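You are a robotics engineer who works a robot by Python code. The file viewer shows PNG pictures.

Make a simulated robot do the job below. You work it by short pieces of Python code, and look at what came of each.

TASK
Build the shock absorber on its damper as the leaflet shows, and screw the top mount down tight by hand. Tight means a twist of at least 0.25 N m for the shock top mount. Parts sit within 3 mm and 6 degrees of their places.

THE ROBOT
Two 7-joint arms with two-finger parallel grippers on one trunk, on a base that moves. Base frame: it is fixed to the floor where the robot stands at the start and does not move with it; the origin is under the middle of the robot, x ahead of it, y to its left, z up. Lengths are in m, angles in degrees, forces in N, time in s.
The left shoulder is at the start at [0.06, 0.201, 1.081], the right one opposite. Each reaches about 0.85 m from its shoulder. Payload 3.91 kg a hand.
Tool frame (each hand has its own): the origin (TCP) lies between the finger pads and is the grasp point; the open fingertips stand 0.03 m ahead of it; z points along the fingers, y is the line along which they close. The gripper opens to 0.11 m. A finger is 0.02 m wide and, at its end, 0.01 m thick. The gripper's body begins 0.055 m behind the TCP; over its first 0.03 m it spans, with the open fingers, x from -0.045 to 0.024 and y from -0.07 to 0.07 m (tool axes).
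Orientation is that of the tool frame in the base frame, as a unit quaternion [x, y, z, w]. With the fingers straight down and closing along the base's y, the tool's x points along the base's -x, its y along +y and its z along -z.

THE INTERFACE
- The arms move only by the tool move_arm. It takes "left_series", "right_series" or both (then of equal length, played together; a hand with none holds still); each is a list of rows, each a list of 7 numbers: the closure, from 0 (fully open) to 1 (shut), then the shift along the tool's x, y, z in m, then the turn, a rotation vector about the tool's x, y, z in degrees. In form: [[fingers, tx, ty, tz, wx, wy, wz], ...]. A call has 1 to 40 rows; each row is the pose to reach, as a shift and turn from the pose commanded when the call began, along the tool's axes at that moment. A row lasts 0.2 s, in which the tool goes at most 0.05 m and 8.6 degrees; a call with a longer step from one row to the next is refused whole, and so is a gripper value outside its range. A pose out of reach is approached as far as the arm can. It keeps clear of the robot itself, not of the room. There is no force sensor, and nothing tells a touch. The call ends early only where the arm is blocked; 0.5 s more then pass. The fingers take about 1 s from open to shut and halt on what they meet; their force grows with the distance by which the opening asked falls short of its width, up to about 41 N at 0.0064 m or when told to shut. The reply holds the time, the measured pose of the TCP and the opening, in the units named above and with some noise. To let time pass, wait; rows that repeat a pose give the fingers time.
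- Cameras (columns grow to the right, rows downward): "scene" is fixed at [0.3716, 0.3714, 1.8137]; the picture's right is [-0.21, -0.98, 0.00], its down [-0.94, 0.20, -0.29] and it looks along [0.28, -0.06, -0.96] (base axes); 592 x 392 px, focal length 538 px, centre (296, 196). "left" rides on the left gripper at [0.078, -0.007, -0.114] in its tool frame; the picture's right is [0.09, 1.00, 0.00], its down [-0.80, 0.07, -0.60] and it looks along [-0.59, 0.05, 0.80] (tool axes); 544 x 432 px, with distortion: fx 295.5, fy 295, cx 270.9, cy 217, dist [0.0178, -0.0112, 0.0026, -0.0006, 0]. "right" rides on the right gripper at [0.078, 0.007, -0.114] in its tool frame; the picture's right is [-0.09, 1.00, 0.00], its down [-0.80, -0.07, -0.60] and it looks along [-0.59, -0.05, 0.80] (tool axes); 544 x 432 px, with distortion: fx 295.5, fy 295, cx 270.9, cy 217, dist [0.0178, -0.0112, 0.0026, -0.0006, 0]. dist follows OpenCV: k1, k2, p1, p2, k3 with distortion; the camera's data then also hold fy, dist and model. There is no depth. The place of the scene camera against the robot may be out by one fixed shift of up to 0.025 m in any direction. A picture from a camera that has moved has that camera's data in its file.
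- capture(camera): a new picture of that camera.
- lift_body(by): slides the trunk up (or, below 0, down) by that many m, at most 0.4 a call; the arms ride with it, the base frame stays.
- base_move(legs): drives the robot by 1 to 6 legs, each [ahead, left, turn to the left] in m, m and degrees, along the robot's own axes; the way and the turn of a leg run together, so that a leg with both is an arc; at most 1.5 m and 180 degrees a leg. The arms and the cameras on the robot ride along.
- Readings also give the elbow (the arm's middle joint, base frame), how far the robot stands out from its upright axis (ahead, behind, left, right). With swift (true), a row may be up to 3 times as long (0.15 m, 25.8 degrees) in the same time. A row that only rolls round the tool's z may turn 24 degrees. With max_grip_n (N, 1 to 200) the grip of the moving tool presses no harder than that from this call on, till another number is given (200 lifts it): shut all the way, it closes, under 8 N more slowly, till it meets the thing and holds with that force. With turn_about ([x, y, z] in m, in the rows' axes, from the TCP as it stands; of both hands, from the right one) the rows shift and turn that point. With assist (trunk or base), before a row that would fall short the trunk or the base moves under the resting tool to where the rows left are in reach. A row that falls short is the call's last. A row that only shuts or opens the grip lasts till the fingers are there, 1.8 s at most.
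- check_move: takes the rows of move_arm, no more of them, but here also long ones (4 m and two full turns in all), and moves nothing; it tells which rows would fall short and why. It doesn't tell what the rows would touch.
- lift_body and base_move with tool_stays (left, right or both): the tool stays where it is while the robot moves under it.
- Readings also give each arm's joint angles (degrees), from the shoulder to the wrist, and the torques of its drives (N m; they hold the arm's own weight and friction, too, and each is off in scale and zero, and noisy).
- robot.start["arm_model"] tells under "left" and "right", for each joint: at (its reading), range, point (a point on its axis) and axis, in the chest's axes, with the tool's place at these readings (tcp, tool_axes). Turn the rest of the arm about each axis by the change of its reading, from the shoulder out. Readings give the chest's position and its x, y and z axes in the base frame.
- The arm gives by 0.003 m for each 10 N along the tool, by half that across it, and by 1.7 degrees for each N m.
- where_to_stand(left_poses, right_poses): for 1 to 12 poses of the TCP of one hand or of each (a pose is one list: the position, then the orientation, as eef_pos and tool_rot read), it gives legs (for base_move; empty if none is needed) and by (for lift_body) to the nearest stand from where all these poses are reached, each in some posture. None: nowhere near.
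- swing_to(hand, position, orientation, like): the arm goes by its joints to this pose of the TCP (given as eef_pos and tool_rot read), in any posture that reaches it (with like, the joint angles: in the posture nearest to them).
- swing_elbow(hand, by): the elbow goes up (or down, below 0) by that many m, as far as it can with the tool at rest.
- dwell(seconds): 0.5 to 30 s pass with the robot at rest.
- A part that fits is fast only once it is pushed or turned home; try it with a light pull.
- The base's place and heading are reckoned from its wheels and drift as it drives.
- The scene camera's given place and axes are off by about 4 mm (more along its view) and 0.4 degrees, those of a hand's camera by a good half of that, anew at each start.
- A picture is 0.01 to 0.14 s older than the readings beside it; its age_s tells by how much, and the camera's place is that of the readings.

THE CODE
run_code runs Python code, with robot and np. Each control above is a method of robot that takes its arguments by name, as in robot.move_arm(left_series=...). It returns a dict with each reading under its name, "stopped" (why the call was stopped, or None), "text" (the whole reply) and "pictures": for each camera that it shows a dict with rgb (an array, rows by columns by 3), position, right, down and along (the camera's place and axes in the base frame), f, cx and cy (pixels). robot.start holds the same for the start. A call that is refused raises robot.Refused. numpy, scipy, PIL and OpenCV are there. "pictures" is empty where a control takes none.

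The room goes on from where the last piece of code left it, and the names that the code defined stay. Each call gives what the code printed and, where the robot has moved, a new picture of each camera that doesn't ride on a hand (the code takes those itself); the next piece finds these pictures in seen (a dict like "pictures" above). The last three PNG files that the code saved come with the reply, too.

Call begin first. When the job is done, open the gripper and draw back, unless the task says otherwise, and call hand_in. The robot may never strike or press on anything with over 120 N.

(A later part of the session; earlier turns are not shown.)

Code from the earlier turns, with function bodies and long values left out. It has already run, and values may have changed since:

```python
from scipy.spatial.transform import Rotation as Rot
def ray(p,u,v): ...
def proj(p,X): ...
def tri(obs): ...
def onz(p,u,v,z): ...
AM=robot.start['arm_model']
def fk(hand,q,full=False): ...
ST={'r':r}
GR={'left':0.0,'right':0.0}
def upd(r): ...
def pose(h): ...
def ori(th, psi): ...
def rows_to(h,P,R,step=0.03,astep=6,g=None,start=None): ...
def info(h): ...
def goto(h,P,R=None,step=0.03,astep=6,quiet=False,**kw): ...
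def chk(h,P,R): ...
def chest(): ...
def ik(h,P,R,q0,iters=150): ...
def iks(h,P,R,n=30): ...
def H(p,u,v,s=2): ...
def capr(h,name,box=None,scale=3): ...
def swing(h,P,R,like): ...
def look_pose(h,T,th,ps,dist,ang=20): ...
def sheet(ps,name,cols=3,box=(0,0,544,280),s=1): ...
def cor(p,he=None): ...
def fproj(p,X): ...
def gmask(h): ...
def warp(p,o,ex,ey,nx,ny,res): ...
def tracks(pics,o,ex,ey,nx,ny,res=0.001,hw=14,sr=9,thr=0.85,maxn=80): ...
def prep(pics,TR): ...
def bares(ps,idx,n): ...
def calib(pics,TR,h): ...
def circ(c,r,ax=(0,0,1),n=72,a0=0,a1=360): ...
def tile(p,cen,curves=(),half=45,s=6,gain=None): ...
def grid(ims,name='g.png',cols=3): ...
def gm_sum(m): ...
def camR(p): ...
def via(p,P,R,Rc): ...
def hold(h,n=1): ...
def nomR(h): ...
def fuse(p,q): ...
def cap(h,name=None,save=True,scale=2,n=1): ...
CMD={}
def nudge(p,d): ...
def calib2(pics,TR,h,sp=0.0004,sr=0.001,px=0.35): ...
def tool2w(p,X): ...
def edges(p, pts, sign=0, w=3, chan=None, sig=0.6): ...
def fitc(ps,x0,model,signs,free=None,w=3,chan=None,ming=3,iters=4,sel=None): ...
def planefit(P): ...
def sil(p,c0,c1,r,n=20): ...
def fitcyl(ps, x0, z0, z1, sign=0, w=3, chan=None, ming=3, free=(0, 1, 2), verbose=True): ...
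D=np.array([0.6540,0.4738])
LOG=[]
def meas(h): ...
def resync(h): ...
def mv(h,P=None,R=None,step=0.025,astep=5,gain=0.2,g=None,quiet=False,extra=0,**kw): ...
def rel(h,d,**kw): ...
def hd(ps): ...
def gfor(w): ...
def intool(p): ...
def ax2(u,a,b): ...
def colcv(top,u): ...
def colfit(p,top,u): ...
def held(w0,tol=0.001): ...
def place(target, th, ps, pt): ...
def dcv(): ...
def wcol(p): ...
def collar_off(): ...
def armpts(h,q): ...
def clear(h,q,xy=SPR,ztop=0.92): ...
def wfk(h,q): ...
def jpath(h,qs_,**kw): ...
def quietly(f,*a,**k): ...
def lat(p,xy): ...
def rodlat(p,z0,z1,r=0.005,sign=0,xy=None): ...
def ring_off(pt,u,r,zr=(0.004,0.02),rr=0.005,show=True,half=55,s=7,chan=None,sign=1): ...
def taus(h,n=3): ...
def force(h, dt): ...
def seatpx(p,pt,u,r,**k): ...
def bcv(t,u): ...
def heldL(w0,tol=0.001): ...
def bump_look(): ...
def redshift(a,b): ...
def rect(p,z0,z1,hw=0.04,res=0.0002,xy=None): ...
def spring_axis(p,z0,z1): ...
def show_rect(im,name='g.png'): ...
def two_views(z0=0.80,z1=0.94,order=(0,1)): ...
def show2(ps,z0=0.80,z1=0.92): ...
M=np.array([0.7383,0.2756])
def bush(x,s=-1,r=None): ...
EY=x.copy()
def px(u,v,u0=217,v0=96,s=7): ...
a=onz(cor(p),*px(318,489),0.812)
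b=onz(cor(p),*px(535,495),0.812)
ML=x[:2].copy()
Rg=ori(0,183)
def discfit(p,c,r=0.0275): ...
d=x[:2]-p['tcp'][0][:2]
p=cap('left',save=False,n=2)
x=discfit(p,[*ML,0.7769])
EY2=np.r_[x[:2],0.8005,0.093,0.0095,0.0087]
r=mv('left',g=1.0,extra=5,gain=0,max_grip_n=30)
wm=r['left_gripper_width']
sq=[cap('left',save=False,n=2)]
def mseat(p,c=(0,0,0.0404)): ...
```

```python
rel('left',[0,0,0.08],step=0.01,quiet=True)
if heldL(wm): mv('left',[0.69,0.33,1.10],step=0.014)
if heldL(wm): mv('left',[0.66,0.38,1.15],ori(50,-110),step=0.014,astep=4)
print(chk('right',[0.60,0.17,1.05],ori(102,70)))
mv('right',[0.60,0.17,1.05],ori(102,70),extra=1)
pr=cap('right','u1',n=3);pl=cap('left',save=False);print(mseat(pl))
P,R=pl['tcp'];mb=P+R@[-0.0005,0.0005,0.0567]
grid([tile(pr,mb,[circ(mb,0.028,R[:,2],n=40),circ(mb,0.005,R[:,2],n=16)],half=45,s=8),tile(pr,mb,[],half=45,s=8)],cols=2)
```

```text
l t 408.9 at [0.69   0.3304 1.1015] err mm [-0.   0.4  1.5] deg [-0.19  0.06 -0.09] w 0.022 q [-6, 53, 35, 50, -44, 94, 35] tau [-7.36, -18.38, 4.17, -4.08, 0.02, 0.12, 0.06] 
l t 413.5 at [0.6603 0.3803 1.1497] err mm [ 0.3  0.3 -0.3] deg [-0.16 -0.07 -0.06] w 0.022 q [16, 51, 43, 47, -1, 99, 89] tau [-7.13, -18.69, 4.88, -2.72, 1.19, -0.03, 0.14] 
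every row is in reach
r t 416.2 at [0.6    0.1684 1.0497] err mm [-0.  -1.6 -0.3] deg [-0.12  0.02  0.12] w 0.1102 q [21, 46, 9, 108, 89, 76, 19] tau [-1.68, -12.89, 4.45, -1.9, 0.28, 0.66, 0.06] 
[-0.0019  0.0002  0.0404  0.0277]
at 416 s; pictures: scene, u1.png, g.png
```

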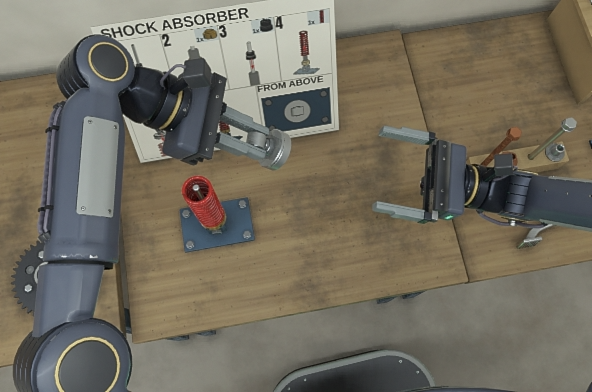

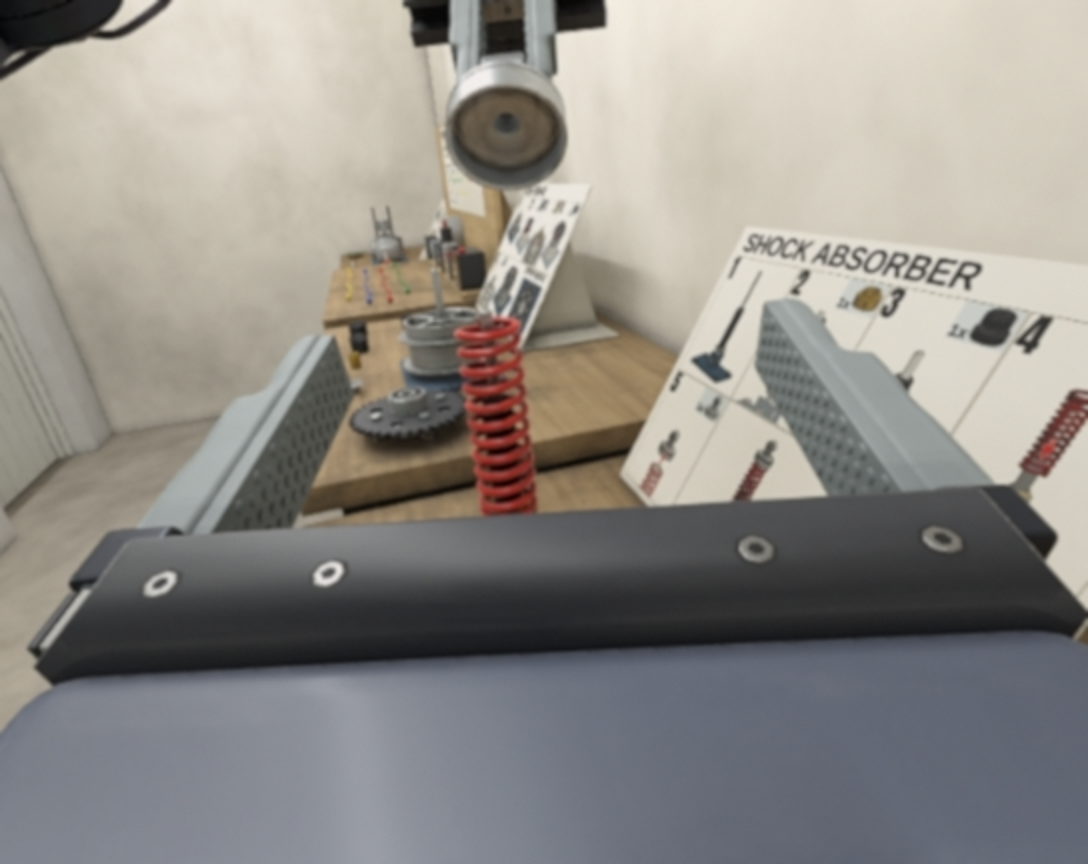

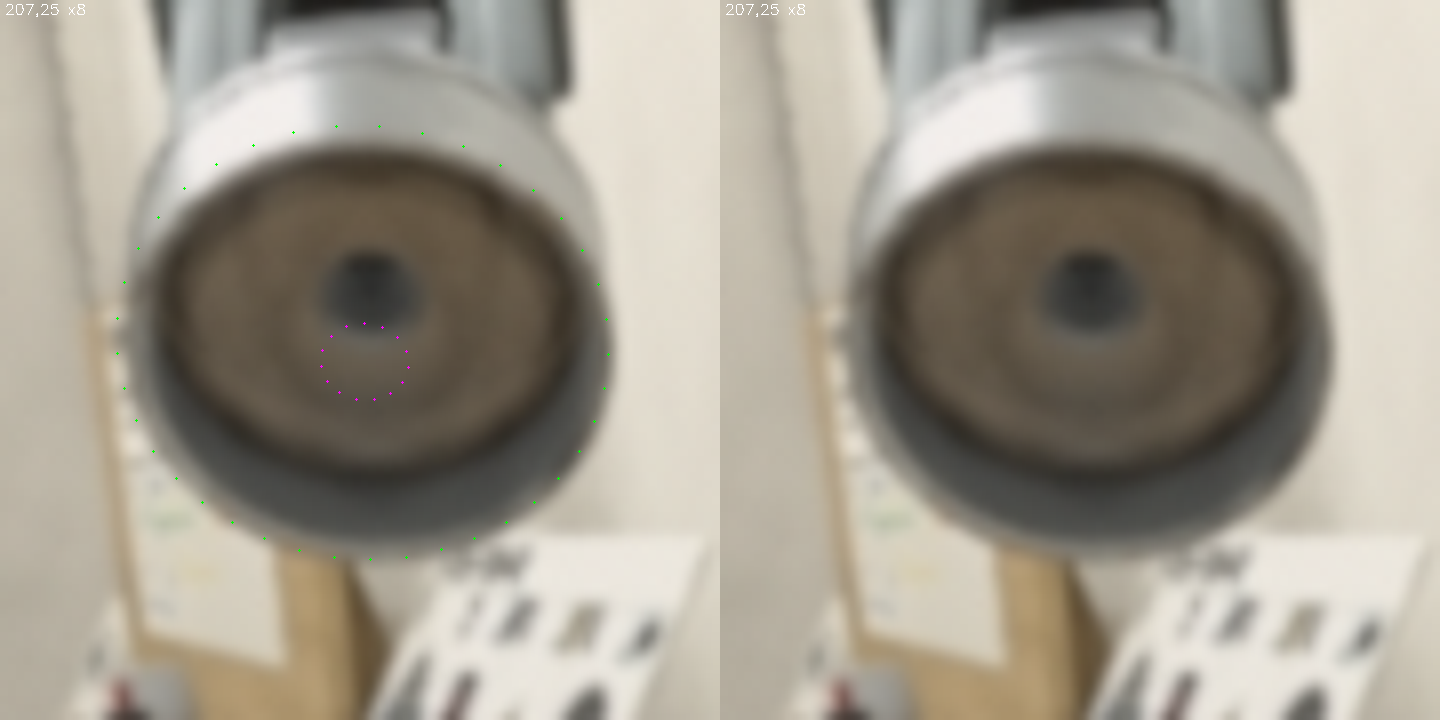

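```python
mv('right',[0.575,0.30,1.03],ori(88,62),quiet=True) if False else None
mv('left',[0.655,0.46,1.13],ori(0,-90),step=0.014,astep=4)
mv('left',[*D,1.10],ori(0,-30),step=0.01,astep=6,gain=0.4,extra=1)
print([l for l in ST['r']['text'].split('\n') if 'allow' in l])
mv('right',[0.585,0.34,1.00],ori(92,62),extra=1)
pl=cap('left',save=False,n=2);pr=cap('right','u2',n=2);print(mseat(pl))
grid([tile(t,[272,175],half=(65,65),s=5) for t in (sq[-1],pl)],cols=2)
```

```text
l t 419.3 at [0.6543 0.4604 1.1292] err mm [-0.7  0.4 -0.8] deg [ 0.05 -0.31  0.02] w 0.022 q [4, 36, 24, 62, -33, 90, 108] tau [-6.04, -16.7, 4.05, -4.5, 0.05, -0.01, 0.09] 
l t 421.7 at [0.6535 0.4756 1.0999] err mm [-0.5  1.8 -0.1] deg [-0.03  0.04 -0.03] w 0.022 q [1, 35, 13, 67, -27, 84, 164] tau [-6.26, -16.47, 3.41, -5.18, 0.02, 0.13, 0.04] 
["left joints allow a turn about the tool's z of: [350.0, -10.0]"]
r t 424.0 at [0.5839 0.3402 1.0018] err mm [-1.1  0.2  1.8] deg [ 0.34 -0.19 -0.03] w 0.1102 q [2, 58, 17, 114, 126, 58, -11] tau [-1.84, -11.89, 5.04, -1.26, -0.41, 0.8, -0.04] 
[-0.0012  0.0006  0.0404  0.027 ]
at 424 s; pictures: scene, u2.png, g.png
```

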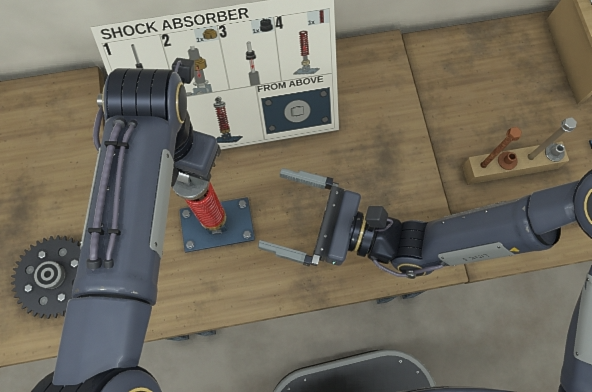

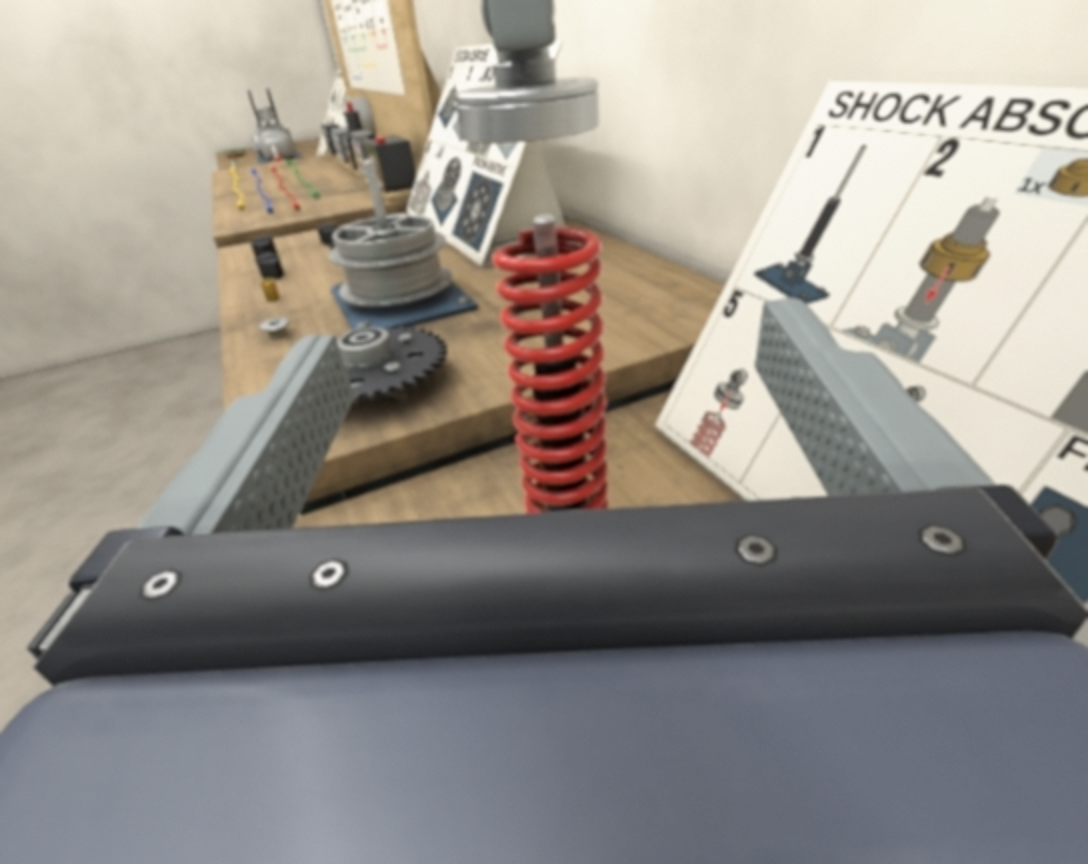

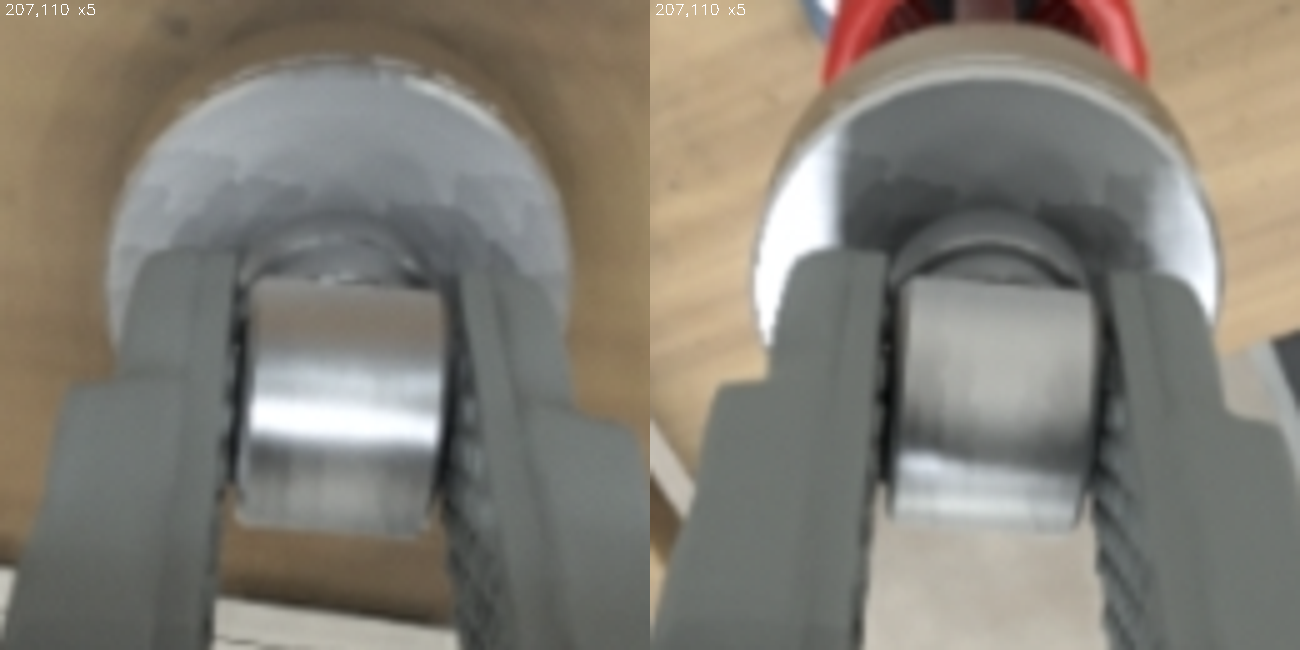

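```python
mv('left',[*D,1.078],step=0.008,gain=0.3,extra=1,quiet=True)
def roll(h,deg,dz=0,per=15,about=None,**kw):
    n=int(np.ceil(abs(deg)/per));P,R=CMD[h];kw=dict(kw)
    R2=R@Rot.from_rotvec([0,0,np.radians(deg)]).as_matrix()
    return mv(h,P+[0,0,dz],R2,astep=per,**kw)
views=[]
for k in range(4):
    if k: roll('left',90,gain=0,extra=1)
    views.append((cap('right',save=False,n=3),cap('left',save=False)))
ims=[]
for pr,pl in views:
    im,ls,zs,l=rect(pr,0.99,1.07,hw=0.04,res=0.0001);im=im.copy();c=400
    for x in(c,c-280,c+280): im[::8,x]=(0,255,0)
    for y in range(0,800,100): im[y,::8]=(0,255,0)
    ims.append(im);print((pl['tcp'][0][:2]-D)@l*1000,pl['tcp'][0][2],pl['tcp'][1][:2,0]@l,np.degrees(pl['tcp'][1][:2,2]@l))
grid(ims,cols=2)
```

```text
l t 427.2 at [0.6535 0.4732 1.0783] err mm [-0.4 -0.6  0.1] deg [ 0.07 -0.    0.01] w 0.022 q [11, 38, 29, 69, -37, 84, 80] tau [-6.48, -16.16, 4.61, -4.46, 0.05, 0.15, 0.14] 
l t 429.1 at [0.654  0.4732 1.0789] err mm [ 0.2 -0.6  0.7] deg [ 0.06  0.   -0.01] w 0.022 q [18, 42, 45, 69, -47, 89, -5] tau [-6.07, -17.54, 5.62, -3.8, 0.13, -0.02, 0.04] 
l t 430.7 at [0.654  0.4734 1.0787] err mm [ 0.1 -0.3  0.5] deg [0.23 0.04 0.03] w 0.022 q [24, 46, 58, 69, -56, 94, -91] tau [-6.55, -17.71, 5.73, -2.54, -0.03, 0.0, 0.14] 
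-0.31251477463176935 1.0785903553160778 0.9979481776246782 -0.013591427499377941
-0.1657235491855699 1.0783167891266057 -0.06168765484295905 -0.036685945380442245
0.31666677417290495 1.0789010233341425 -0.9980542767271875 -0.03606959565290337
0.12101522443850384 1.0786729553510108 0.06171138792411167 -0.14626039149879286
at 431 s; pictures: scene, g.png
```

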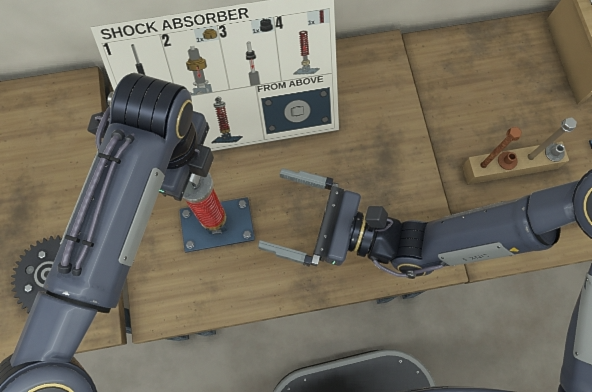

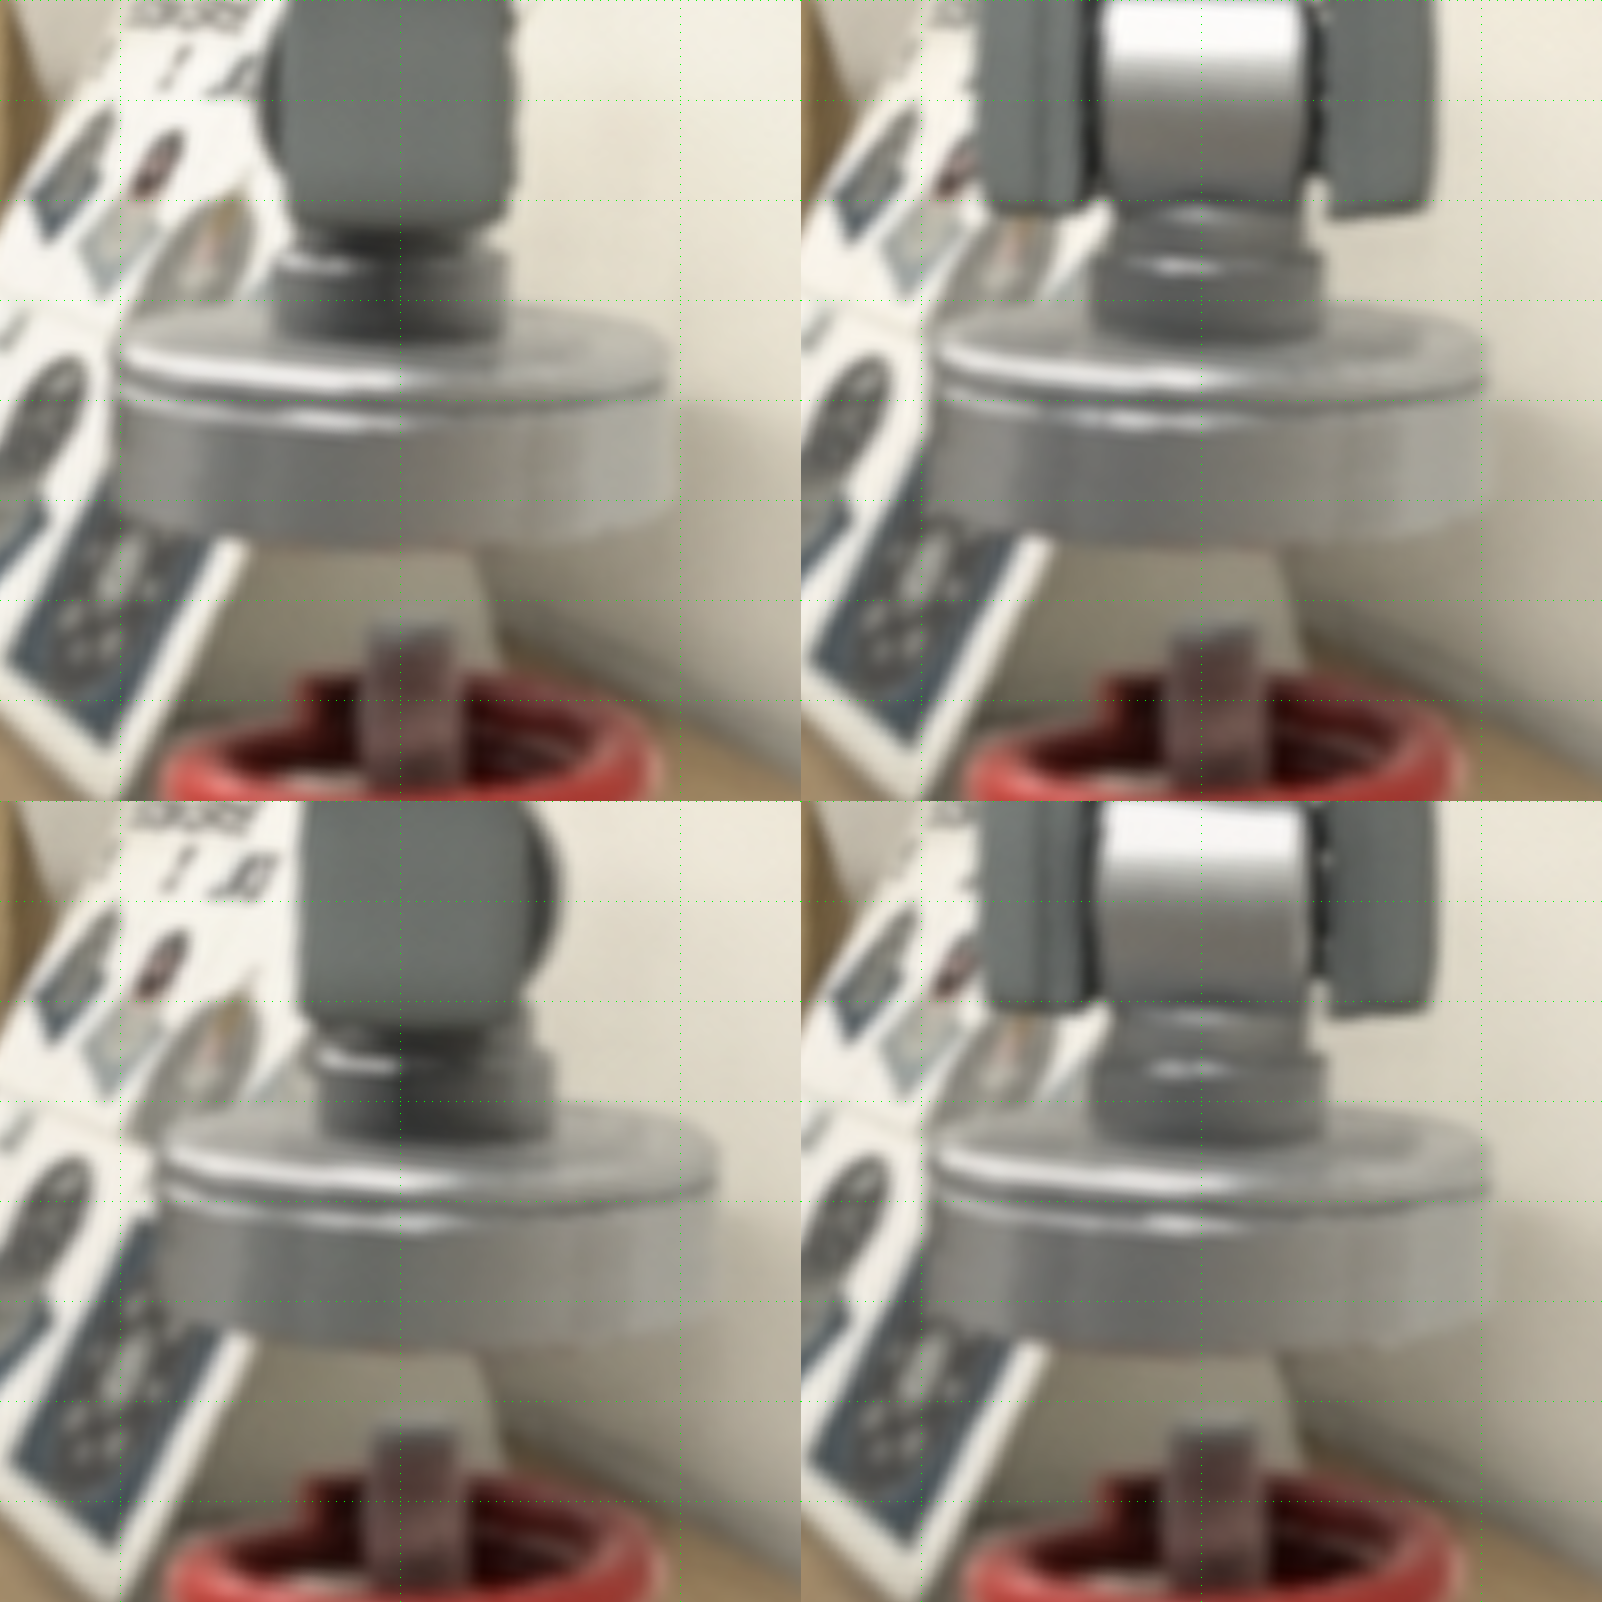

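```python
roll('left',-135,gain=0.2,quiet=True);roll('left',-130,gain=0.2)
mp=np.array([-0.002,0.0,0.0567])
psi=-35
P,R=place([*D,1.013],0,psi,mp);mv('left',P,R,step=0.004,gain=0.2,extra=2)
def mount_look(z0=0.975,z1=1.055):
    pr=cap('right',save=False,n=3);pl=cap('left',save=False,n=3)
    im,ls,zs,l=rect(pr,z0,z1,hw=0.04,res=0.0001);im=im.copy();c=400
    for x in(c,c-280,c+280): im[::8,x]=(0,255,0)
    for y in range(0,800,100): im[y,::8]=(0,255,0)
    P,R=pl['tcp'];T=P+R@mp
    cv=[circ(T,0.028,n=50),circ([*T[:2],0.93],0.0243,n=50),circ([*T[:2],0.85],0.0243,n=50),circ(T+[0,0,0.0163],0.028,n=50)]
    grid([im,tile(pl,[272,140],cv,half=80,s=5)[:800,:800] if False else np.pad(tile(pl,[272,140],cv,half=80,s=5),((0,max(0,im.shape[0]-800)),(0,1),(0,0)))[:im.shape[0]]],cols=2)
    print('model off',((T[:2]-D)*1000).round(2),'rim z',T[2].round(4),'l',l)
    return pr,pl
pr,pl=mount_look()
x,l,im,n,e=spring_axis(pl,0.85,0.95);print(l,x*[1000,57.3,1000],n,e, (pl['tcp'][0]+pl['tcp'][1]@mp-np.r_[D,0])[:2]@l*1000)
```

```text
l t 435.4 at [0.6544 0.4722 1.0786] err mm [ 0.6 -1.4  0.3] deg [ 0.03  0.11 -0.01] w 0.022 q [2, 36, 13, 69, -28, 81, 160] tau [-6.19, -15.79, 3.73, -5.27, -0.08, 0.11, 0.04] 
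l t 436.5 at [0.6556 0.472  1.0697] err mm [-0.  -0.6  0. ] deg [ 0.02  0.11 -0.09] w 0.022 q [2, 36, 13, 70, -28, 79, 160] tau [-6.09, -16.28, 3.61, -4.81, 0.04, 0.07, 0.08] 
model off [-0.11 -0.59] rim z 1.013 l [ 0.8949 -0.4463]
[0.4983 0.867 ] [-0.7559  0.1663 25.5049] 13 0.00012262344278047774 -0.5663755149574848
at 437 s; pictures: scene, g.png
```

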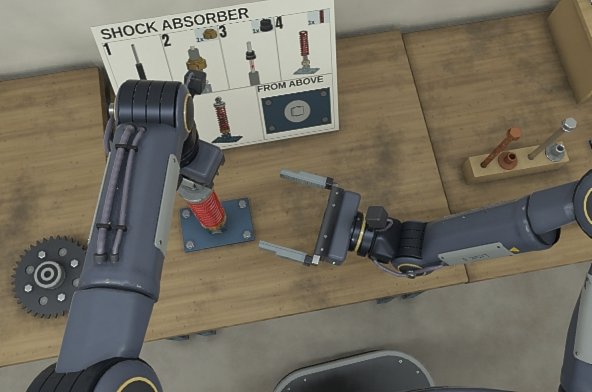

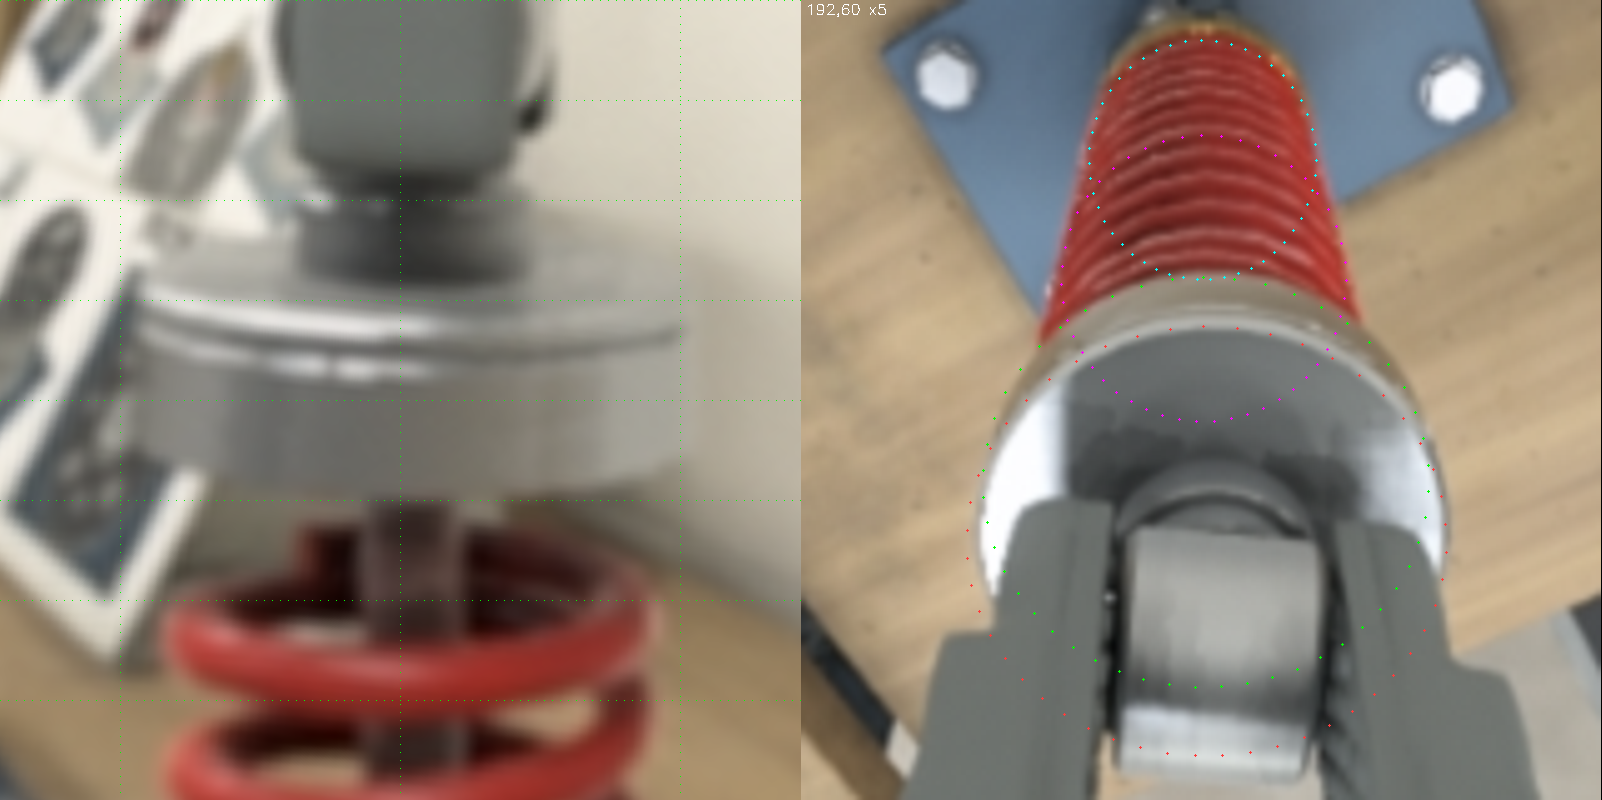

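```python
mp=np.array([-0.002,0.0004,0.0567])
t0=taus('left',5)
for dz in [0.004,0.004,0.003]+[0.002]*3+[0.0015]*8:
    r=rel('left',[0,0,-dz],gain=0,step=0.002,quiet=True,extra=1);p=cap('left',save=False)
    t=taus('left',3);F=force('left',t-t0)
    P,R=p['tcp'];print((P+R@mp-np.r_[D,0]).round(4),(CMD['left'][0][2]-mp[2]).round(4),'F',F.round(1),'t7',round(t[6],3))
    if np.linalg.norm(F)>5 or F[2]>3 or r['stopped']:break
pr,pl=mount_look(0.96,1.04)
```

```text
[-0.0007 -0.0011  1.011 ] 1.009 F [-0.1 -0.   0.3] t7 0.103
[-0.0014 -0.0003  1.0052] 1.005 F [-0.1  0.1  0.1] t7 0.073
[-0.0003 -0.0006  1.0028] 1.002 F [-0.   0.1  0.1] t7 0.09
[ 0.     -0.001   1.0003] 1.0 F [-0.1 -0.   0.2] t7 0.103
[-0.0001 -0.0011  0.9978] 0.998 F [-0.1 -0.1  0.1] t7 0.107
[-0.0003 -0.0012  0.9967] 0.996 F [0.3 0.6 0.9] t7 0.117
[-0.0014 -0.0012  0.9952] 0.9945 F [1.3 1.3 2.3] t7 0.103
[-0.0004  0.0002  0.9937] 0.993 F [2.2 1.2 0.5] t7 0.107
[-0.0005  0.0001  0.9935] 0.9915 F [1.6 2.9 3.2] t7 0.153
model off [-0.48  0.09] rim z 0.9935 l [ 0.8945 -0.4471]
at 453 s; pictures: scene, g.png
```

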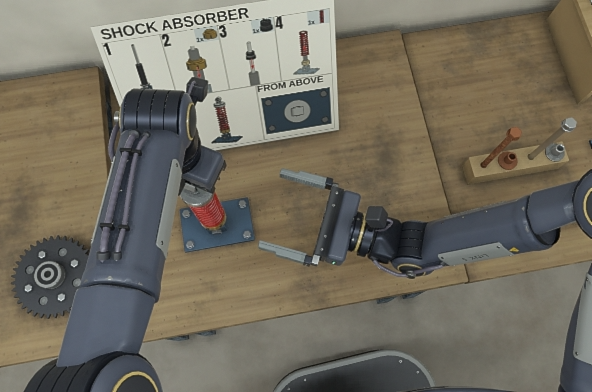

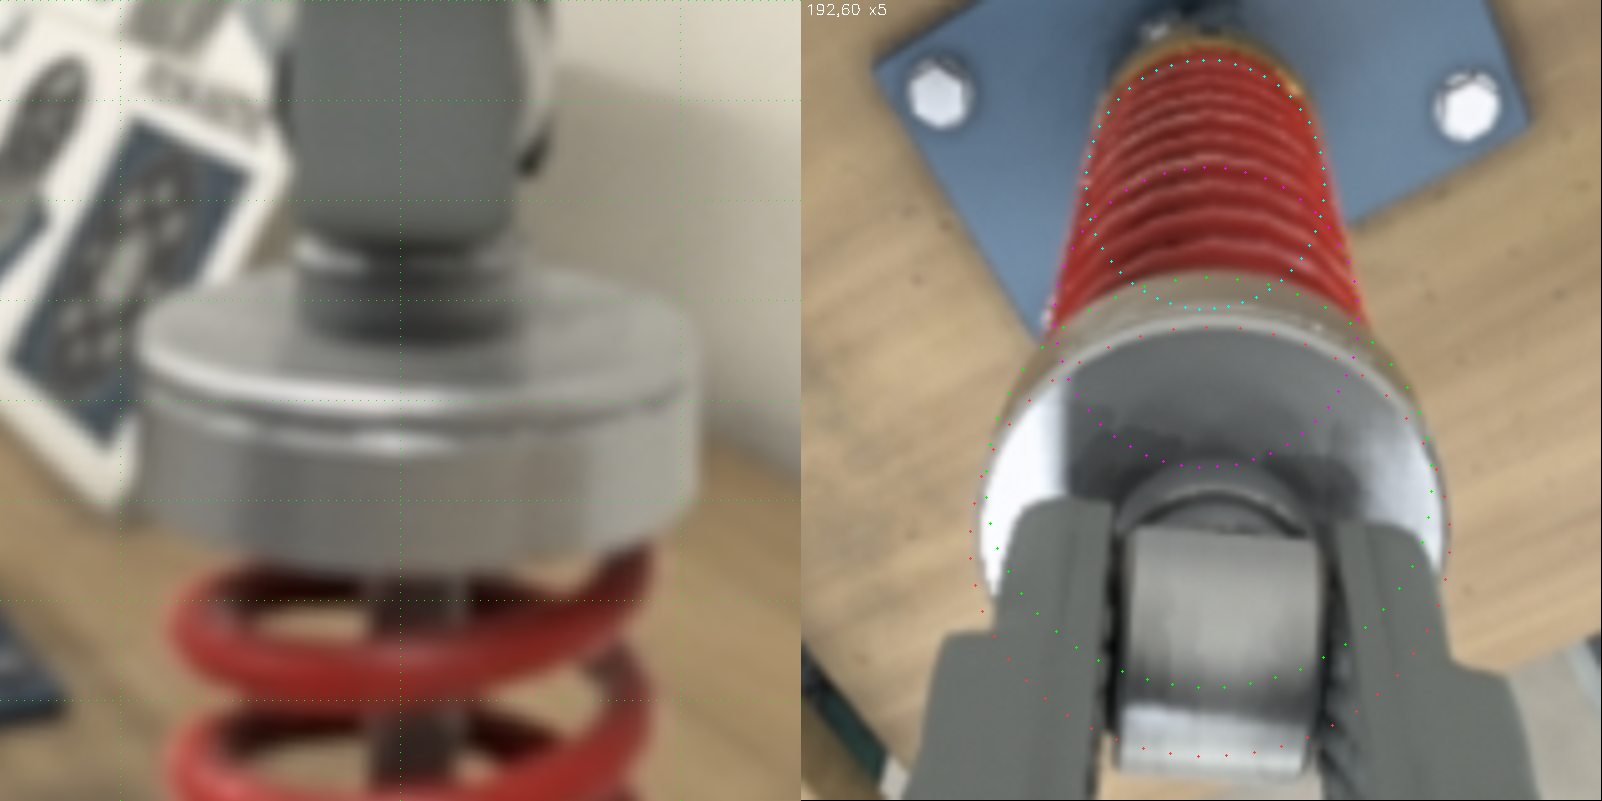

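```python
def screw(deg,dz=0,dxy=(0,0),per=9,extra=1,pt=None):
    h='left';P0,R0=CMD[h];pt=mp if pt is None else pt;A=P0+R0@pt;n=int(max(1,np.ceil(abs(deg)/per)));rows=[]
    for k in range(1,n+1):
        f=k/n;R=Rot.from_rotvec([0,0,-np.radians(deg*f)]).as_matrix()@R0;P=A+np.r_[np.array(dxy)*f,dz*f]-R@pt
        rows.append([GR[h],*(R0.T@(P-P0)),*np.degrees(Rot.from_matrix(R0.T@R).as_rotvec())])
    rows+=[rows[-1]]*extra
    r=upd(robot.move_arm(left_series=[[float(x) for x in w] for w in rows]));CMD[h]=(P,R)
    if r['stopped']: print('STOP',r['stopped'],r['text'][-400:])
    return r
def yaw(R): return np.degrees(np.arctan2(R[1,0],R[0,0]))
# gravity/offset model of the left drive torques from free-air logs
def greg(h,q):
    P,R,pts,axs=fk(h,q,True);m=AM[h];Rk=np.eye(3);cols=[];g=np.array([0,0,1.])
    for k in range(7):
        a=np.array(m['axis'][k]);Rk=Rk@Rot.from_rotvec(a/np.linalg.norm(a)*np.radians(q[k]-m['at'][k])).as_matrix()
        msk=(np.arange(7)<=k)
        cols.append(msk*(np.cross(axs,pts[k]-pts)@g))
        for j in range(3): cols.append(msk*(np.cross(axs,Rk[:,j])@g))
    return np.array(cols).T
data=[(l[3]['left_joint angles'],l[3]['left_joint torques']) for l in LOG]
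Gs=np.array([greg('left',q) for q,t in data]);Ts=np.array([t for q,t in data]);GM=[]
for j in range(7):
    A=np.c_[Gs[:,j],np.ones(len(Ts))];w=np.ones(len(Ts))
    for it in range(5):
        c_=np.linalg.solve((A*w[:,None]).T@A+1e-3*np.eye(A.shape[1]),(A*w[:,None]).T@Ts[:,j]);e=A@c_-Ts[:,j];s_=1.5*np.median(abs(e));w=1/(1+(e/2/s_)**2)
    GM.append(c_);print(j,round(s_,3),end='; ')
def gtau(q): G=greg('left',q);return np.array([np.r_[G[j],1]@GM[j] for j in range(7)])
toff=t0-gtau([2, 36, 13, 70, -28, 79, 160]);print(toff)
TURN=[0];HIST=[]
def status(n=3):
    t=taus('left',n);p=cap('left',save=False);q=ST['r']['left_joint angles'];dt=t-gtau(q)-toff;F=force('left',dt);P,R=p['tcp'];T=P+R@mp
    ey=(yaw(R)-yaw(CMD['left'][1])+180)%360-180;zc=(CMD['left'][0]+CMD['left'][1]@mp)[2]
    print('turn',round(TURN[0]),'off',((T[:2]-D)*1000).round(1),'z %.4f cmd %.4f'%(T[2],zc),'F',F.round(1),'t7 %.3f'%t[6],'yaw %.1f lag %.1f'%(yaw(R),ey),'q7',q[6],'w',ST['r']['left_gripper_width'])
    HIST.append((TURN[0],T[2],zc,F,t[6]));return T,F,t,ey
screw(0,0,(0.0003,0.0006));T,F,t,ey=status()
for k in range(4):
    r=screw(45,-0.0002);TURN[0]+=45;T,F,t,ey=status()
    if abs(t[6]-0.09)>0.2 or np.linalg.norm(F)>10 or r['stopped']:break
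```

```text
0 0.174; 1 0.258; 2 0.107; 3 0.162; 4 0.02; 5 0.038; 6 0.024; [ 0.0473 -0.4091  0.0414 -0.1471  0.0135  0.0101 -0.0026]
turn 0 off [-0.3 -0.1] z 0.9936 cmd 0.9915 F [0.4 1.7 3.9] t7 0.100 yaw -35.2 lag -0.2 q7 160.1 w 0.0219
turn 45 off [-0.   1.5] z 0.9929 cmd 0.9913 F [-0.4  2.1  3.9] t7 0.047 yaw -79.9 lag 0.2 q7 118.6 w 0.0219
turn 90 off [0.  0.3] z 0.9931 cmd 0.9911 F [2.6 1.7 0.7] t7 0.053 yaw -124.9 lag 0.2 q7 76.6 w 0.0219
turn 135 off [0.3 1.2] z 0.9933 cmd 0.9909 F [2.9 1.7 5.6] t7 0.060 yaw -169.8 lag 0.2 q7 34.2 w 0.0219
turn 180 off [1.4 0.3] z 0.9926 cmd 0.9907 F [3.4 1.4 4.9] t7 0.043 yaw 144.9 lag -0.0 q7 -8.7 w 0.0219
at 464 s; pictures: scene
```

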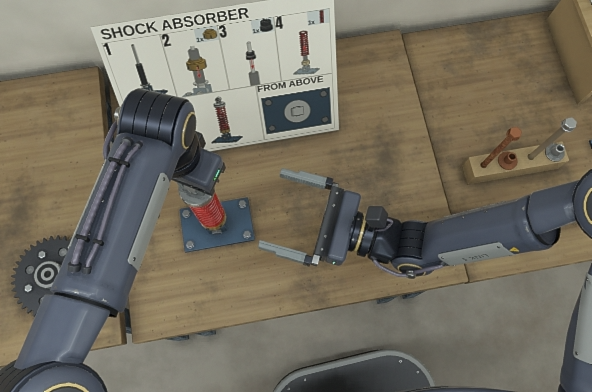

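```python
def relieve(F,k=0.00013): return np.where(abs(F[:2])>1.2,np.clip(F[:2]*k,-0.0005,0.0005),0)
for k in range(3):
    r=screw(45,-0.00019,relieve(F));TURN[0]+=45;T,F,t,ey=status()
    if abs(t[6]-0.09)>0.2 or np.linalg.norm(F)>10 or r['stopped']:break
pr,pl=mount_look(0.96,1.04)
for dz in(0.002,0.0015,0.0015):
    screw(0,dz);T,F,t,ey=status()
    if F[2]<-5:break
```

```text
turn 225 off [ 1.  -0.3] z 0.9919 cmd 0.9905 F [1.5 1.8 5.7] t7 0.053 yaw 100.0 lag -0.0 q7 -51.6 w 0.0219
turn 270 off [ 0.8 -0.5] z 0.9927 cmd 0.9903 F [ 1.  -2.2  5.8] t7 0.110 yaw 54.9 lag -0.1 q7 -94.5 w 0.0219
turn 315 off [-0.3  0. ] z 0.9917 cmd 0.9901 F [-0.1 -2.8  4.7] t7 0.030 yaw 9.9 lag -0.1 q7 -138.0 w 0.0219
model off [-0.25  0.02] rim z 0.9917 l [ 0.8951 -0.4458]
turn 315 off [-0.4 -0.1] z 0.9918 cmd 0.9921 F [-0.2 -2.7  2.9] t7 0.053 yaw 9.9 lag -0.1 q7 -138.0 w 0.0219
turn 315 off [-0.5 -0.3] z 0.9917 cmd 0.9936 F [ 0.3 -3.2 -1.8] t7 0.033 yaw 9.9 lag -0.1 q7 -138.0 w 0.0219
turn 315 off [-0.5 -0. ] z 0.9917 cmd 0.9951 F [ 0.3 -3.4 -3.5] t7 0.063 yaw 9.9 lag -0.1 q7 -138.0 w 0.0219
at 475 s; pictures: scene, g.png
```

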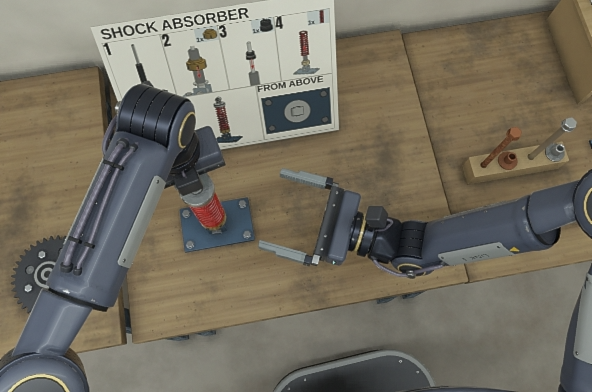

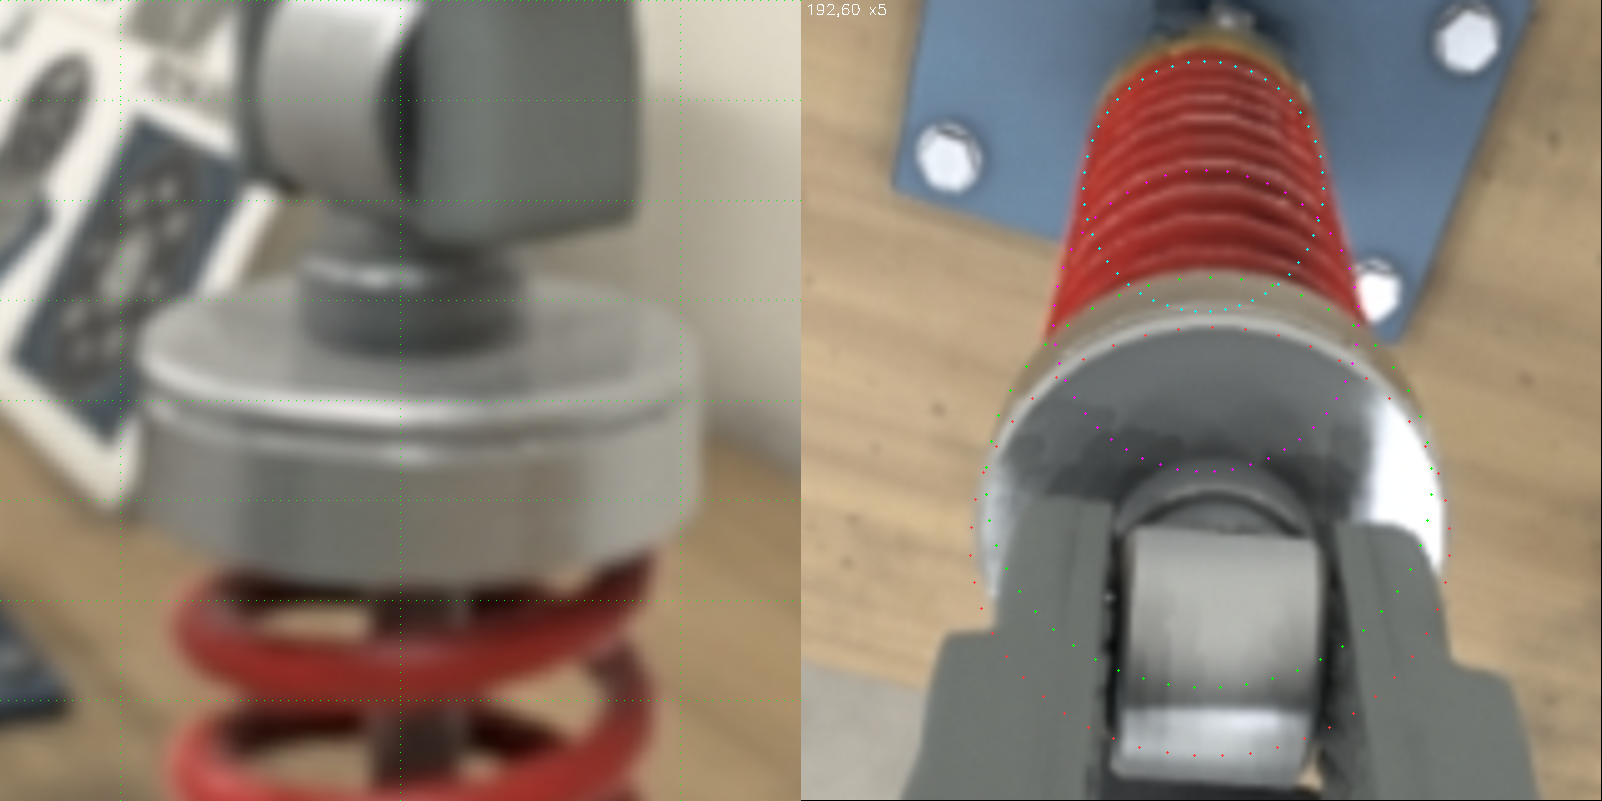

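```python
AX=D+np.array([0.0002,0.0002]);PITCH=0.0015
def regrip(back=180,zrim=None):
    global mp
    T=np.array([*AX,zrim])
    mv('left',g=gfor(0.052),gain=0,extra=2,quiet=True)
    if ST['r']['left_gripper_width']<0.045: mv('left',gain=0,extra=3,quiet=True)
    y=yaw(CMD['left'][1]);mp=np.array([-0.0003,0.0003,0.0567])
    P,R=CMD['left'];A=P+R@mp
    screw(-back,T[2]-A[2],T[:2]-A[:2],per=15,extra=2)
    mv('left',g=gfor(0.028),gain=0,extra=1,quiet=True)
    r=mv('left',g=1.0,gain=0,extra=3,quiet=True)
    return r
screw(0,-0.003,(0,-0.0004));T,F,t,ey=status(2)
regrip(180,0.9917);T,F,t,ey=status()
for k in range(4):
    r=screw(45,-PITCH/8,relieve(F));TURN[0]+=45;T,F,t,ey=status()
    if abs(t[6]-0.09)>0.17 or np.linalg.norm(F)>10 or r['stopped']:break
pr,pl=mount_look(0.96,1.04)
```

```text
turn 315 off [-0.4 -0.2] z 0.9917 cmd 0.9921 F [ 0.  -3.   0.9] t7 0.060 yaw 9.9 lag -0.1 q7 -138.1 w 0.0219
turn 315 off [0.2 0.1] z 0.9918 cmd 0.9917 F [0.2 1.4 1. ] t7 0.083 yaw -169.8 lag 0.3 q7 34.2 w 0.0219
turn 360 off [-0.2  0.8] z 0.9912 cmd 0.9915 F [0.3 0.8 2. ] t7 0.107 yaw 145.3 lag 0.3 q7 -8.5 w 0.0219
turn 405 off [0.2 0.9] z 0.9919 cmd 0.9913 F [1.4 2.4 2.9] t7 0.060 yaw 99.8 lag -0.2 q7 -51.3 w 0.0219
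turn 450 off [0.8 0.7] z 0.9913 cmd 0.9911 F [1.  0.6 3. ] t7 0.097 yaw 55.0 lag 0.0 q7 -94.3 w 0.0219
turn 495 off [ 0.6 -0. ] z 0.9913 cmd 0.9910 F [ 3.2 -2.   1.1] t7 0.053 yaw 9.8 lag -0.2 q7 -137.5 w 0.0219
model off [ 0.64 -0.01] rim z 0.9913 l [ 0.8945 -0.4471]
at 493 s; pictures: scene, g.png
```

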